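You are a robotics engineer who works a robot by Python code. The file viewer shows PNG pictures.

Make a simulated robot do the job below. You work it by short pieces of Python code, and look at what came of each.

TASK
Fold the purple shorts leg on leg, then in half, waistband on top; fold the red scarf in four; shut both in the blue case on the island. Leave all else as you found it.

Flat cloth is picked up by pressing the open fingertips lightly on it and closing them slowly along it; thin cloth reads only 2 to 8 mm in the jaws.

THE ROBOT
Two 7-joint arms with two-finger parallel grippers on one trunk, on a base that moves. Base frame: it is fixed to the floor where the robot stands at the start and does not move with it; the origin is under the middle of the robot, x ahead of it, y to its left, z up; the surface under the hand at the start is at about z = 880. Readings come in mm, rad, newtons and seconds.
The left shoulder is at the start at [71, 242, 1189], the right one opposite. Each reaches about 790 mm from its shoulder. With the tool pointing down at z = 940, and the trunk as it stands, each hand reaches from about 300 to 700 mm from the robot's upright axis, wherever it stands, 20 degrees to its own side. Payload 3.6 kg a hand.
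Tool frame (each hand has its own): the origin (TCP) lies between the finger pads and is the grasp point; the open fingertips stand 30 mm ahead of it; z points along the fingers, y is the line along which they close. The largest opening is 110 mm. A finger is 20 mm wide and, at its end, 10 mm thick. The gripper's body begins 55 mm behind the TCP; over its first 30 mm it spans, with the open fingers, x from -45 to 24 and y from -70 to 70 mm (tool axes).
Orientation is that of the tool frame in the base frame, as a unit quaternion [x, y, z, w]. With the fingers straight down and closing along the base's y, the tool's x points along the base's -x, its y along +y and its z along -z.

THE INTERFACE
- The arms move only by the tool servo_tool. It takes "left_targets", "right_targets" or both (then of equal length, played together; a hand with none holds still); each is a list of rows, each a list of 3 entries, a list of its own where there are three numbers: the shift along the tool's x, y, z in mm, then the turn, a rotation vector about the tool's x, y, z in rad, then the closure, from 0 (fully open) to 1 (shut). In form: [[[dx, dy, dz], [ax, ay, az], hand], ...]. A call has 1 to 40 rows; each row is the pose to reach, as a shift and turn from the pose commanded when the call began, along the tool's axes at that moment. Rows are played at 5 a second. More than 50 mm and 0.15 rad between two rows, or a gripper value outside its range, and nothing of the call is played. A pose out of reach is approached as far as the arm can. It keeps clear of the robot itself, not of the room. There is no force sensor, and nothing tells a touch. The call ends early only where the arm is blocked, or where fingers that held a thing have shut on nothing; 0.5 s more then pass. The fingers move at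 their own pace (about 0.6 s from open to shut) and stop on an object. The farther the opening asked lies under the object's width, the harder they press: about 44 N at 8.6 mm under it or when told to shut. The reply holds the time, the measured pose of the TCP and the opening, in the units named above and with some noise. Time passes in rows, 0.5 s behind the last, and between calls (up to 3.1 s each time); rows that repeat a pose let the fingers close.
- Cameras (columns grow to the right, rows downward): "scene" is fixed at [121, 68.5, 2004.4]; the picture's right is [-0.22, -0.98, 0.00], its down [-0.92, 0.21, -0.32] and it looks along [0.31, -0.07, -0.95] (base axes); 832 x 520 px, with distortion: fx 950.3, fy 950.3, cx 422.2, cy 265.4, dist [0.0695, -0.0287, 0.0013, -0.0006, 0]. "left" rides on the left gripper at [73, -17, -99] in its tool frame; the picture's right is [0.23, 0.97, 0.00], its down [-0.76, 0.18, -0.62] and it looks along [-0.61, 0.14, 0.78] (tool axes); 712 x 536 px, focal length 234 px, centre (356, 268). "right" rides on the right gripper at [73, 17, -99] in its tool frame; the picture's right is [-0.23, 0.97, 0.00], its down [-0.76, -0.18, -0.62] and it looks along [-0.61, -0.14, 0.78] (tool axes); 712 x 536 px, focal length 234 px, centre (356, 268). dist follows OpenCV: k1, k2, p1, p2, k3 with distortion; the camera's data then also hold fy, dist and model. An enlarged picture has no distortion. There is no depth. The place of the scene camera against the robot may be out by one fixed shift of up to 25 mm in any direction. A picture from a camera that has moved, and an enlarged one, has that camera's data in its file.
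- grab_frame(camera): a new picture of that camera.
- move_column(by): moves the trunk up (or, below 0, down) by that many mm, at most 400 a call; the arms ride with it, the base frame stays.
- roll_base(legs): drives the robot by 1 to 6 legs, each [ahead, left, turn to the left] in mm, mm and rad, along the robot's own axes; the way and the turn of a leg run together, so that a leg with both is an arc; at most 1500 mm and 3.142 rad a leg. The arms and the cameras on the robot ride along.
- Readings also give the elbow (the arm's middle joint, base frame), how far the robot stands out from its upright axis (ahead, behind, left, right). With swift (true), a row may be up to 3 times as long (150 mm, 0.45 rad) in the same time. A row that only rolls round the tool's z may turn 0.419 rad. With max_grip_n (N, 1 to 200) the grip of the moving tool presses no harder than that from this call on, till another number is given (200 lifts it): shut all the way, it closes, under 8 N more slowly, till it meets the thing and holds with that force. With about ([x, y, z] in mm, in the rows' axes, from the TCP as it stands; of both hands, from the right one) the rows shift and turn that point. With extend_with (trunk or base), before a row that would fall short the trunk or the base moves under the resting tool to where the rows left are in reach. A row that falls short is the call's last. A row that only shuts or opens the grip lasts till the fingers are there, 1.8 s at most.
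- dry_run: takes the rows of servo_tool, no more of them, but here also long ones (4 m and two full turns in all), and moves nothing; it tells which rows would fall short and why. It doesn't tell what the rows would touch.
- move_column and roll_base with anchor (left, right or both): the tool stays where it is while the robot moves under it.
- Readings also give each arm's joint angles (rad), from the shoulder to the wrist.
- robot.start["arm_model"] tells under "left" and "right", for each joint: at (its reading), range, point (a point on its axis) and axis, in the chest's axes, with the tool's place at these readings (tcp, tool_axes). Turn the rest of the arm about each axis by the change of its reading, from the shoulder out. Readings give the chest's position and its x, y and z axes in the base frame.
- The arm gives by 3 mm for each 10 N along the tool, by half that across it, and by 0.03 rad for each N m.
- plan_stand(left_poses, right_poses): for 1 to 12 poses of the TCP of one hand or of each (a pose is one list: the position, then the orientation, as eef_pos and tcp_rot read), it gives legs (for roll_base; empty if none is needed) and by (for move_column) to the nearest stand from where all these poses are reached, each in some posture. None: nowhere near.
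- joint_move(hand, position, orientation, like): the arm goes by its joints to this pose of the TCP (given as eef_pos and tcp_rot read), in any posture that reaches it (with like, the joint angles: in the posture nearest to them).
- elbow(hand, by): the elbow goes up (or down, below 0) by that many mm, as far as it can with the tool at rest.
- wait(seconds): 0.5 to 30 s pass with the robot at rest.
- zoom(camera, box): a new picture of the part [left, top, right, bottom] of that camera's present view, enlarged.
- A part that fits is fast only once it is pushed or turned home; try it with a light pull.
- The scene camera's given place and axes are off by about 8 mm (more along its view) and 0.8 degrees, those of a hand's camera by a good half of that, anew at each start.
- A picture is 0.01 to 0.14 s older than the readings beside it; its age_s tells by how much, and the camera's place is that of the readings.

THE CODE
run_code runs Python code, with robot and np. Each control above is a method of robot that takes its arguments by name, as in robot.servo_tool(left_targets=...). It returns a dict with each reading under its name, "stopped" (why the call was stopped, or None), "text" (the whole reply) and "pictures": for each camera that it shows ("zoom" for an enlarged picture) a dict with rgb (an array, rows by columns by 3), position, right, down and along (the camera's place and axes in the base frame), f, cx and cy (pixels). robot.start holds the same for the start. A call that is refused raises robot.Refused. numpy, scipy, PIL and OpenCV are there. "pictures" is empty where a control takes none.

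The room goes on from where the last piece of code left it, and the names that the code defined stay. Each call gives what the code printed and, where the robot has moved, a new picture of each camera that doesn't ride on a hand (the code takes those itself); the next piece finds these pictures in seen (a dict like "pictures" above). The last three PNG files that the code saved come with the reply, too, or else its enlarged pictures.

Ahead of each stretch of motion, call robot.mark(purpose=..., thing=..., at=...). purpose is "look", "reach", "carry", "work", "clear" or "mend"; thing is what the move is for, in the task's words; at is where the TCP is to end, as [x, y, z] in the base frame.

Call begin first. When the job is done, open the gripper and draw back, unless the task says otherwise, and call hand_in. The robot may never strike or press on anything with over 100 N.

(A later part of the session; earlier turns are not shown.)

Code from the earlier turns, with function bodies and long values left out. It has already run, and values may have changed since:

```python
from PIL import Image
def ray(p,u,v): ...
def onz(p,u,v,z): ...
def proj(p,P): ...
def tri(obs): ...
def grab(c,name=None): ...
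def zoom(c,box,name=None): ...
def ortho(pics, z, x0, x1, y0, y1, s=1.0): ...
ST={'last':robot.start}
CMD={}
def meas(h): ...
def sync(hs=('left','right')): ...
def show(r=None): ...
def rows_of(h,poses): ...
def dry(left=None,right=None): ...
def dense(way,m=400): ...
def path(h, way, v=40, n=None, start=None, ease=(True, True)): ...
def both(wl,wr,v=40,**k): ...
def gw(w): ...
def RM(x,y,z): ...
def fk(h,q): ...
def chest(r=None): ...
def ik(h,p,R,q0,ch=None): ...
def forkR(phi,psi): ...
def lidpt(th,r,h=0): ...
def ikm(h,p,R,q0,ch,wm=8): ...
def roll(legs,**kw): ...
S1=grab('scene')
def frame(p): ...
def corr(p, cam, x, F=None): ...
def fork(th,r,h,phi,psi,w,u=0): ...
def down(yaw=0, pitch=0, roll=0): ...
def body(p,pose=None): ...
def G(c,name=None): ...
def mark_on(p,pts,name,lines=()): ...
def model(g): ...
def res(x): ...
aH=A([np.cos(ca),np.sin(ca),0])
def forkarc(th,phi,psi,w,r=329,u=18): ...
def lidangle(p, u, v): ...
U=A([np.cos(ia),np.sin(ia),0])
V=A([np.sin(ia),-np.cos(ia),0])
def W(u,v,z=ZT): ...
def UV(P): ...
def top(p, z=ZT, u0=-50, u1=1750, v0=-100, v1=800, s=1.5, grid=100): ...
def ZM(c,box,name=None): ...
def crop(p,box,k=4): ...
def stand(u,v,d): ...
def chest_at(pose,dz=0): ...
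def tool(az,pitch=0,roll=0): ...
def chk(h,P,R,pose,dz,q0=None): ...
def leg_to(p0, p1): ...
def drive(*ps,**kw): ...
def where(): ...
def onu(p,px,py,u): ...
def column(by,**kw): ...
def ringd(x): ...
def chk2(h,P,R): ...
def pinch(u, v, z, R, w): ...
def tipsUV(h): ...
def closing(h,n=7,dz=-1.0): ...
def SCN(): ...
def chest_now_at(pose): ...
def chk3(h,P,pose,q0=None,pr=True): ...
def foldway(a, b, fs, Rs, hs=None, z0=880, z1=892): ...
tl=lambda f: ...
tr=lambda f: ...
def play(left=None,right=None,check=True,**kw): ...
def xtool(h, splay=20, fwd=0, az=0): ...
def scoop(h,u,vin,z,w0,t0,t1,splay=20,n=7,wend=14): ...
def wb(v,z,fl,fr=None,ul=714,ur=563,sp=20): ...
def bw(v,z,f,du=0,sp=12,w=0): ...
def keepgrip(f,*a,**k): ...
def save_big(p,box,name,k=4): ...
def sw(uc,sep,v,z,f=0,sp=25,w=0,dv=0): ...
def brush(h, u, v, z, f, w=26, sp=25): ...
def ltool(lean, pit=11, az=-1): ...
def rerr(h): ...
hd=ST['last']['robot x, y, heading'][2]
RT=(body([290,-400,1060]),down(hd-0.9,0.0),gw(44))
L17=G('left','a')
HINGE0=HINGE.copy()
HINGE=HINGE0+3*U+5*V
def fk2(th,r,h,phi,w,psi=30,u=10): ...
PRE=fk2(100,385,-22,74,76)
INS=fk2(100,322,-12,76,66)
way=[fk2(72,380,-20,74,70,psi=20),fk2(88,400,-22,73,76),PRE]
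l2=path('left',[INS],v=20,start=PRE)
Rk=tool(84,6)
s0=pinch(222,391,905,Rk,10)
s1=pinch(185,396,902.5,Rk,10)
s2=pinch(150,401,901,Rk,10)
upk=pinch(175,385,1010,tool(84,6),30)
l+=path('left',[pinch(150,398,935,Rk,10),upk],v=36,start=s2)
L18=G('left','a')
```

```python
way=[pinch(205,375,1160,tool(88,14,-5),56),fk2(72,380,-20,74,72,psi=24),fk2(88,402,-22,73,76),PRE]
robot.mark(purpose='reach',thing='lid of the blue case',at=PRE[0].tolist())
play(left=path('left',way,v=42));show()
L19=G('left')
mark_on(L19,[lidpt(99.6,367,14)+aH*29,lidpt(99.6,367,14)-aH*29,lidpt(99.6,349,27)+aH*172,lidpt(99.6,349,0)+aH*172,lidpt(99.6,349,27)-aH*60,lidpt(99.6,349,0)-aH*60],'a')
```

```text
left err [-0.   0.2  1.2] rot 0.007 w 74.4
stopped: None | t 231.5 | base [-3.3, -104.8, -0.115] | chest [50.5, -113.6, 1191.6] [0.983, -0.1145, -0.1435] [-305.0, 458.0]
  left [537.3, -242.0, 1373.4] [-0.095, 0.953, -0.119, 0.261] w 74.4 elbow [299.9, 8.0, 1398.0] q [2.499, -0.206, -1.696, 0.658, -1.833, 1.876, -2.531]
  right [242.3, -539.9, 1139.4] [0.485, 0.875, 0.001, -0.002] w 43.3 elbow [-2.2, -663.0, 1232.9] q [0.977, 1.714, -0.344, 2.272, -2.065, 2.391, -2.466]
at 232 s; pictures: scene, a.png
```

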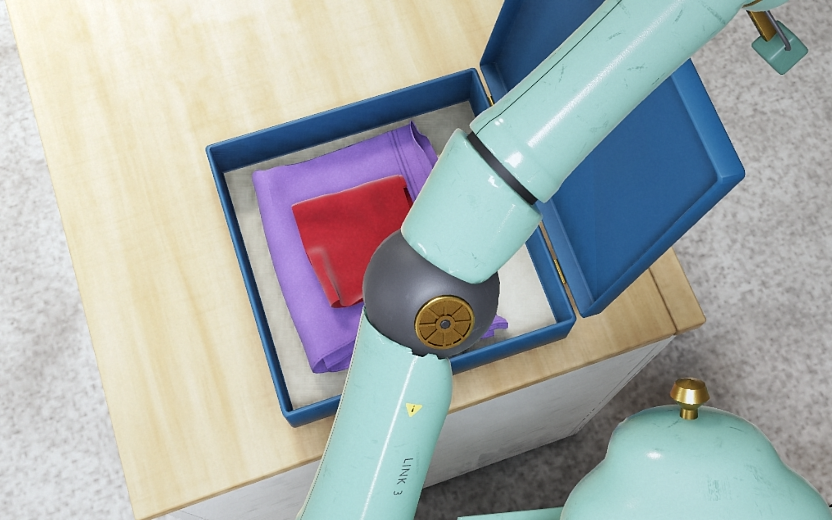

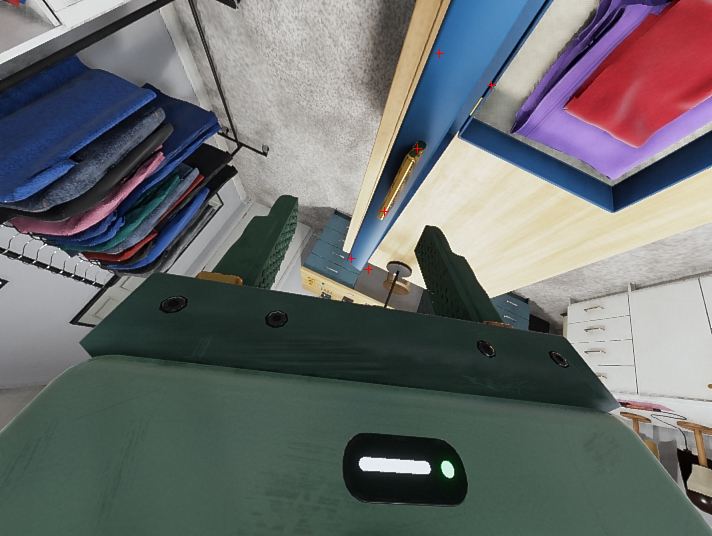

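```python
robot.mark(purpose='reach',thing='lid of the blue case',at=INS[0].tolist())
g1=fk2(100,322,-11,76,46,u=14)
l=path('left',[INS],v=24);l+=path('left',[g1],n=2,start=INS)
play(left=l);L19=G('left','a')
way=[]
for th in [95,90,85]+list(range(80,14,-5)):
    way.append(forkarc(th,np.interp(th,[9,25,50,75,90,98],[46,50,56,63,70,75]),30,np.interp(th,[9,25,50,75,90],[74,60,43,42,44]),r=np.interp(th,[60,90],[329,323])))
way.append(forkarc(9,46,32,74,r=334,u=16))
l=path('left',way[:3],v=18,ease=(True,False));l+=path('left',way[3:],v=34,start=way[2],ease=(False,True))
robot.mark(purpose='work',thing='lid of the blue case',at=way[-1][0].tolist())
play(left=l);show()
L20=G('left');mark_on(L20,[lidpt(9,367,14)+aH*29,lidpt(9,367,14)-aH*29,lidpt(9,349,27)+aH*172,lidpt(0,349,0)+aH*172,lidpt(0,349,0),lidpt(0,349,0)-aH*60],'b')
```

```text
left err [-0.9  0.   1.3] rot 0.007 w 45.9
left err [-0.5  0.7  1.6] rot 0.003 w 72.5
stopped: None | t 238.1 | base [-3.3, -104.8, -0.115] | chest [50.4, -112.7, 1190.7] [0.9829, -0.1145, -0.144] [-305.0, 458.0]
  left [491.8, 154.0, 1035.9] [-0.16, 0.883, -0.343, 0.279] w 72.5 elbow [154.1, 433.0, 1184.0] q [1.707, 1.6, -1.698, 2.262, -1.932, 0.646, -2.103]
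  right [242.0, -539.1, 1139.8] [0.485, 0.875, 0.001, -0.001] w 43.3 elbow [-0.9, -663.2, 1231.9] q [0.976, 1.714, -0.339, 2.271, -2.066, 2.396, -2.47]
at 238 s; pictures: scene, a.png, b.png
```

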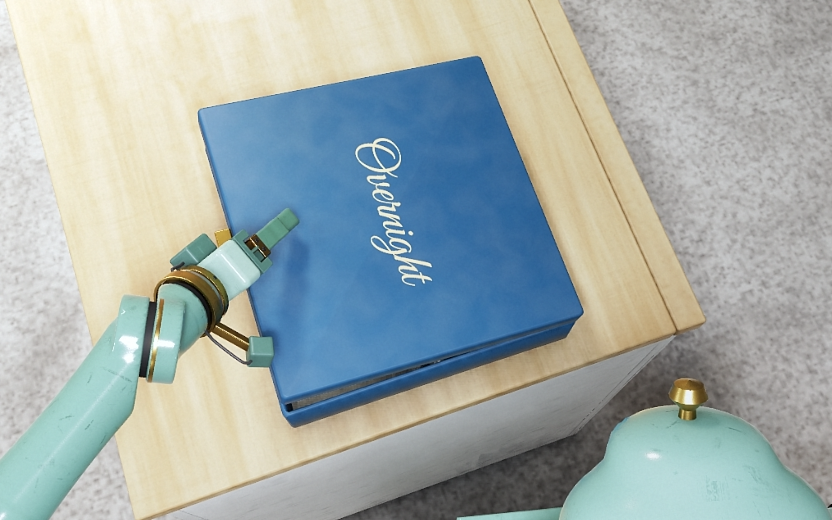

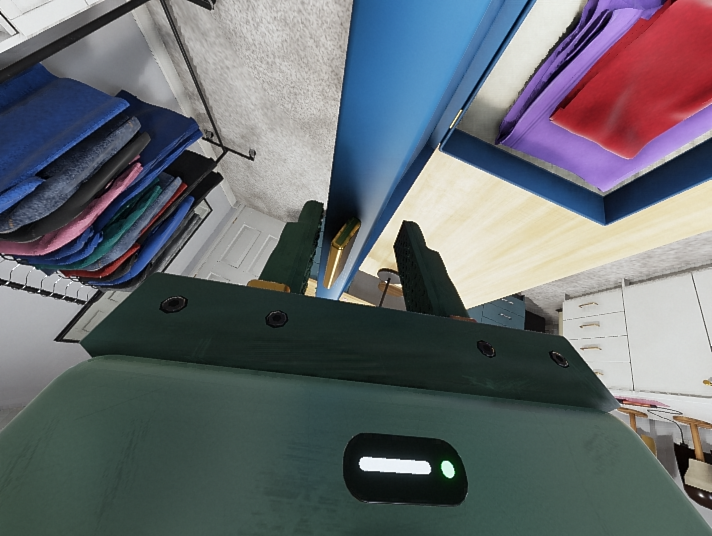

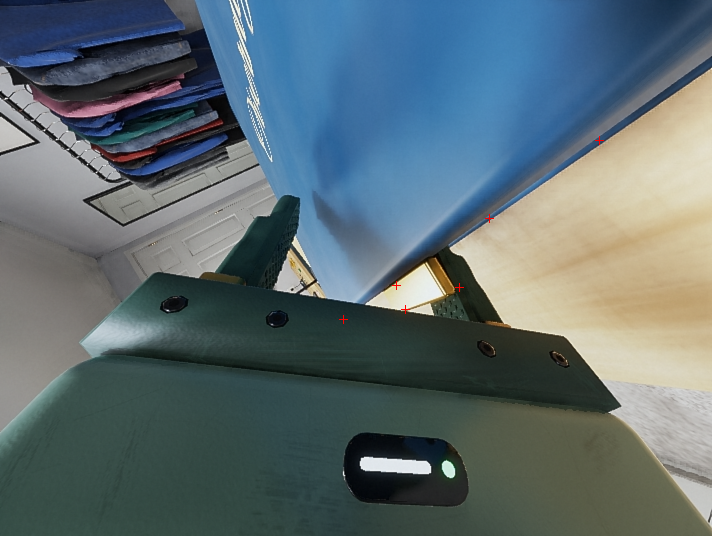

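```python
w1=forkarc(6,44,34,76,r=352,u=4);w2=fork(0,357,22,38,35,74);w3=fork(0,358,-12,37,35,74)
out=[fork(0,392,-4,38,35,76),fork(0,420,70,50,30,90),(body([400,260,1130]),down(ST['last']['robot x, y, heading'][2]-0.15,0.2,-0.15),0.)]
robot.mark(purpose='work',thing='lid of the blue case',at=w3[0].tolist())
l=path('left',[w1,w2],v=13,ease=(True,False));l+=path('left',[w3],v=9,start=w2,ease=(False,True))
play(left=l);L21=G('left','a')
robot.mark(purpose='clear',thing='blue case',at=out[-1][0].tolist())
l=path('left',out,v=40);pr,Rr,gr=CMD['right']
play(left=l,right=[(pr,Rr,gr*(1-(i+1)/len(l))) for i in range(len(l))]);show()
S9=grab('scene');L22=G('left','b')
d=np.abs(S9['rgb'].astype(int)-S1['rgb'].astype(int)).max(2)
Image.fromarray(np.hstack([crop(S1,(170,30,600,450),2),crop(S9,(170,30,600,450),2)])).save('c.png')
```

```text
left err [0.1 0.3 1.7] rot 0.005 w 72.9
left err [-0.3  0.5  1.6] rot 0.002 w 108.8
right err [-0.6 -0.3  0.5] rot 0.008 w 109.9
stopped: None | t 243.6 | base [-3.3, -104.8, -0.115] | chest [50.2, -113.3, 1192.1] [0.9831, -0.1145, -0.143] [-305.0, 458.0]
  left [423.6, 108.1, 1131.6] [0.139, 0.982, -0.086, 0.089] w 108.8 elbow [264.1, 388.1, 1226.9] q [1.943, 1.199, -1.365, 2.204, -1.957, 1.97, -2.902]
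  right [242.6, -539.7, 1139.4] [0.486, 0.874, -0.001, 0.001] w 109.9 elbow [-2.1, -663.0, 1232.9] q [0.976, 1.714, -0.346, 2.274, -2.066, 2.386, -2.461]
at 244 s; pictures: scene, a.png, b.png, c.png
```

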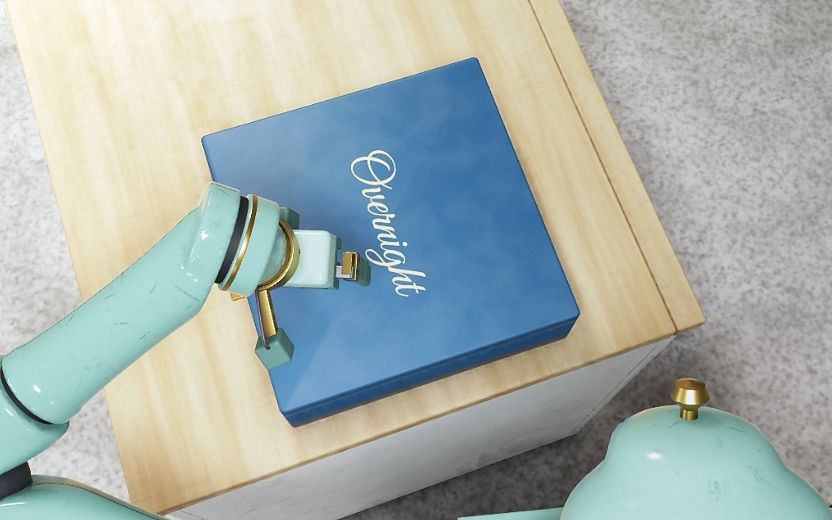

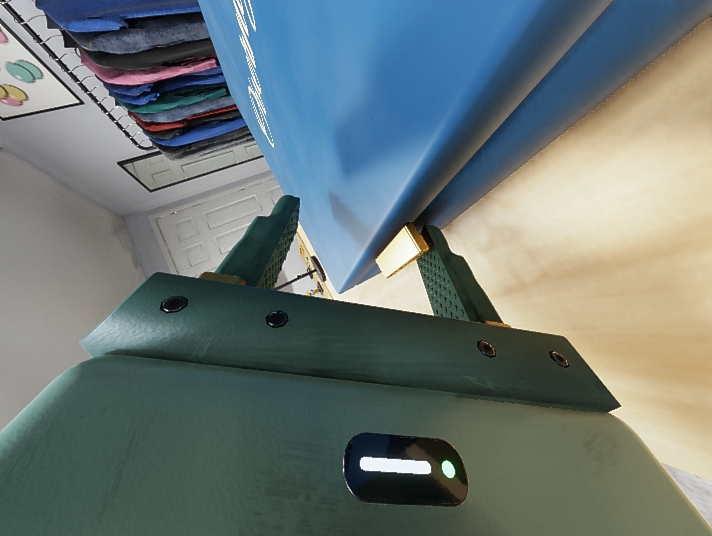

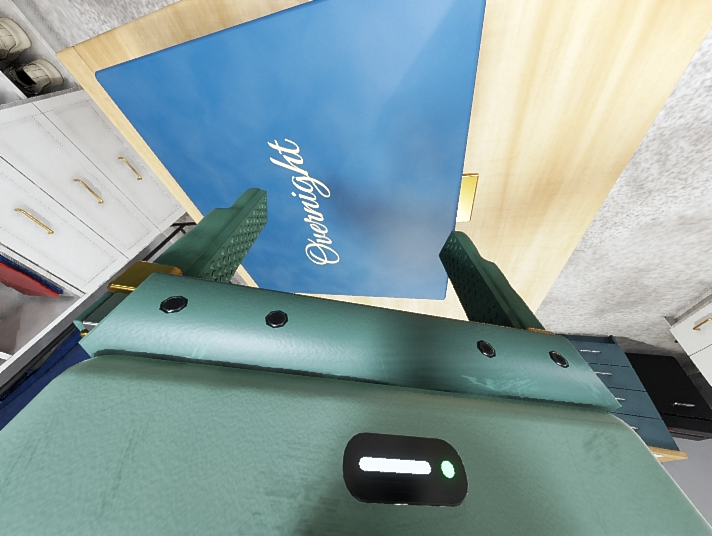

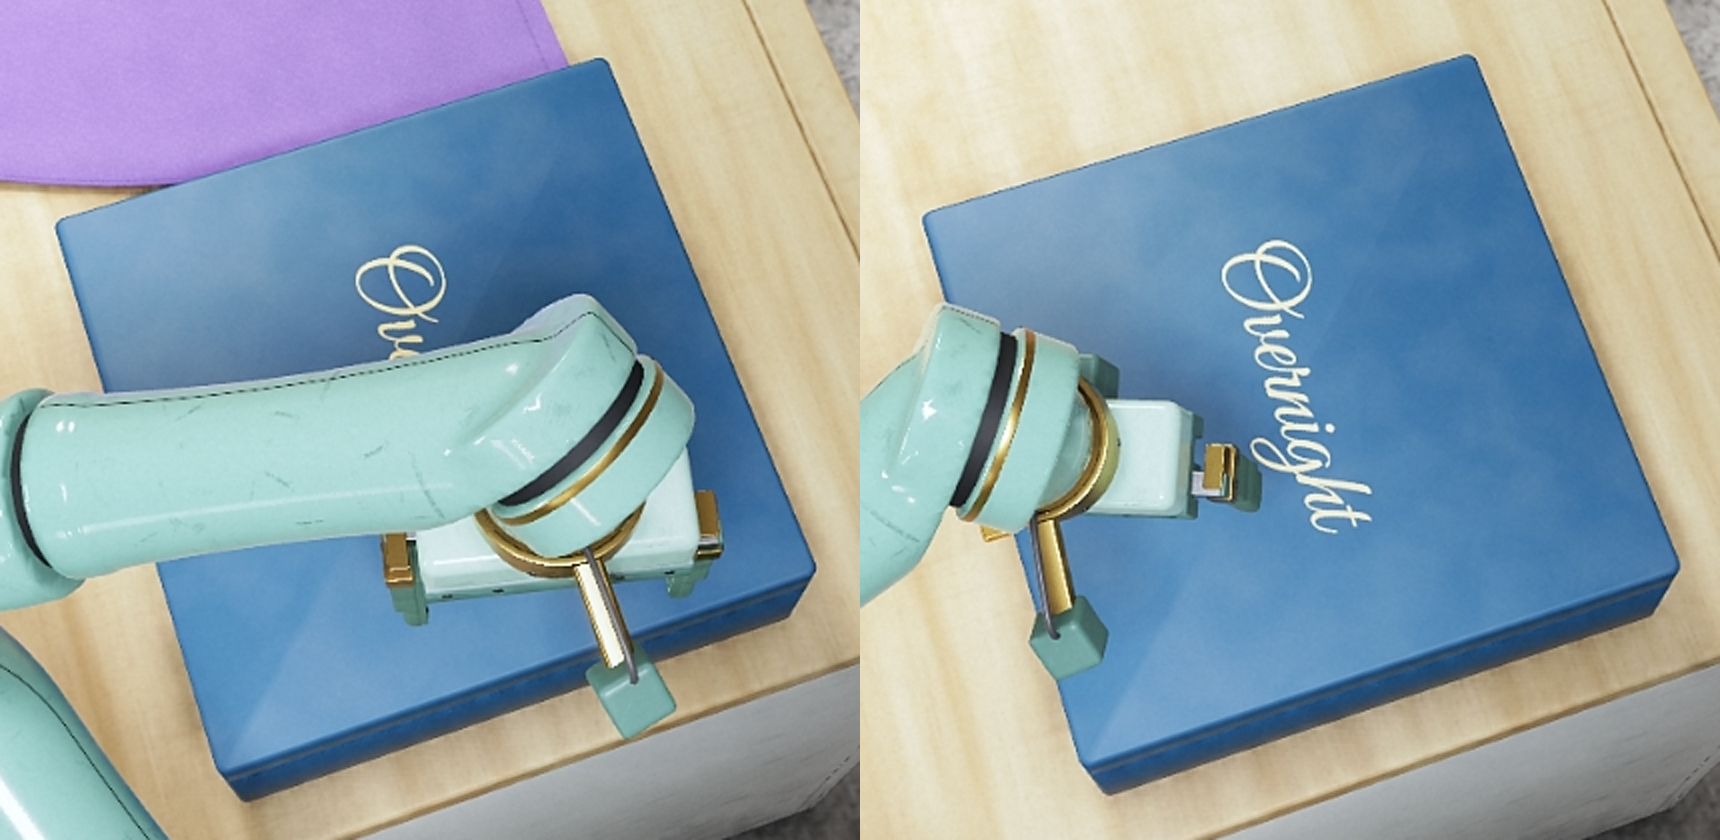

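```python
from PIL import Image
r = robot.grab_frame(camera='scene')
Image.fromarray(r['pictures']['scene']['rgb']).save('/tmp/final_scene.png')
r2 = robot.grab_frame(camera='left')
Image.fromarray(r2['pictures']['left']['rgb']).save('/tmp/final_left.png')
r3 = robot.grab_frame(camera='right')
Image.fromarray(r3['pictures']['right']['rgb']).save('/tmp/final_right.png')
print(r3['text'][:1500])
```

```text
taken
at 244 s; pictures: final_scene.png, final_left.png, final_right.png
```

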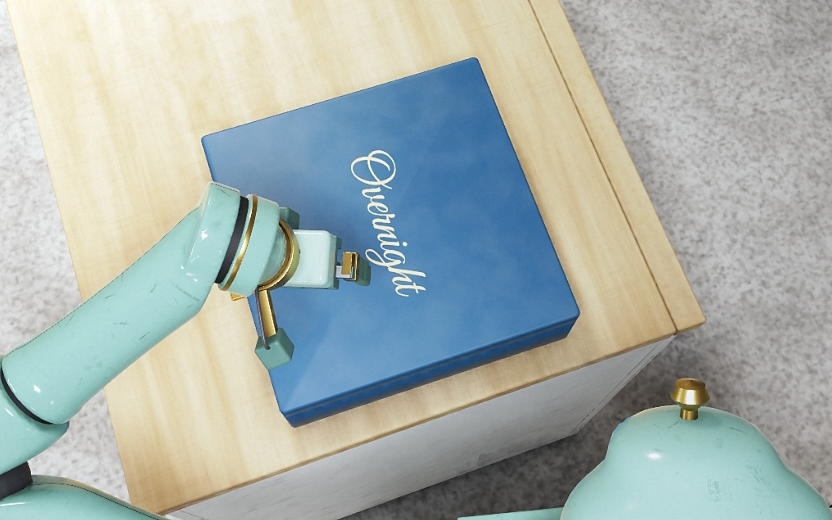

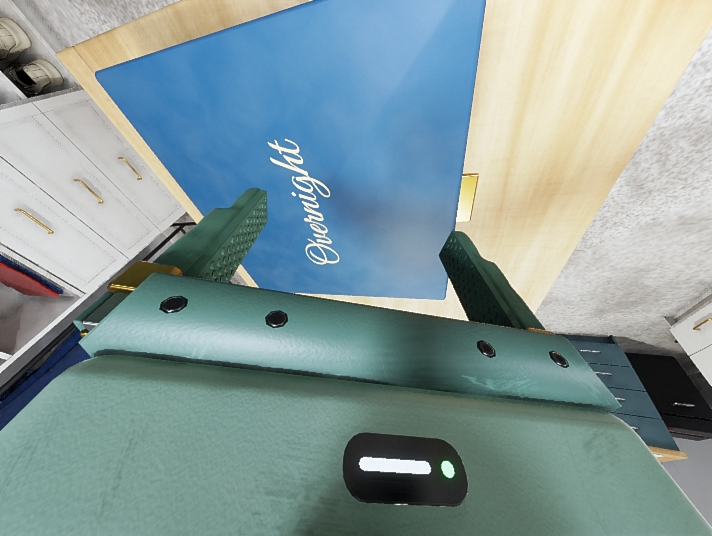

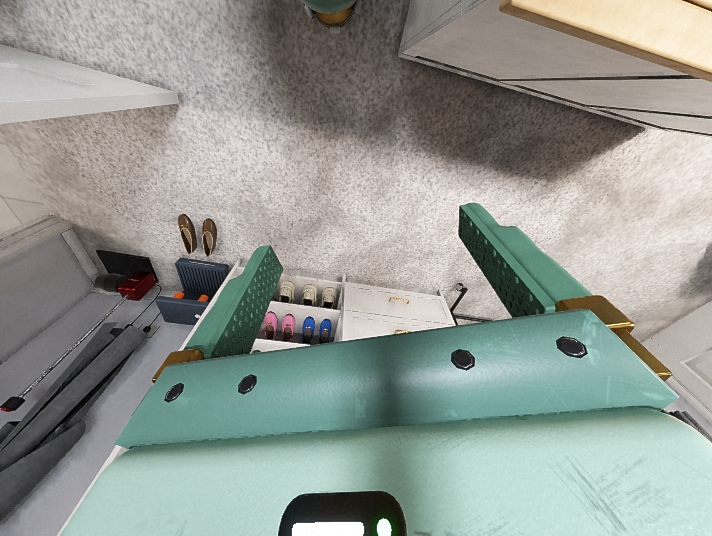

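Request:
hand_in()

```text
Handed in.
```

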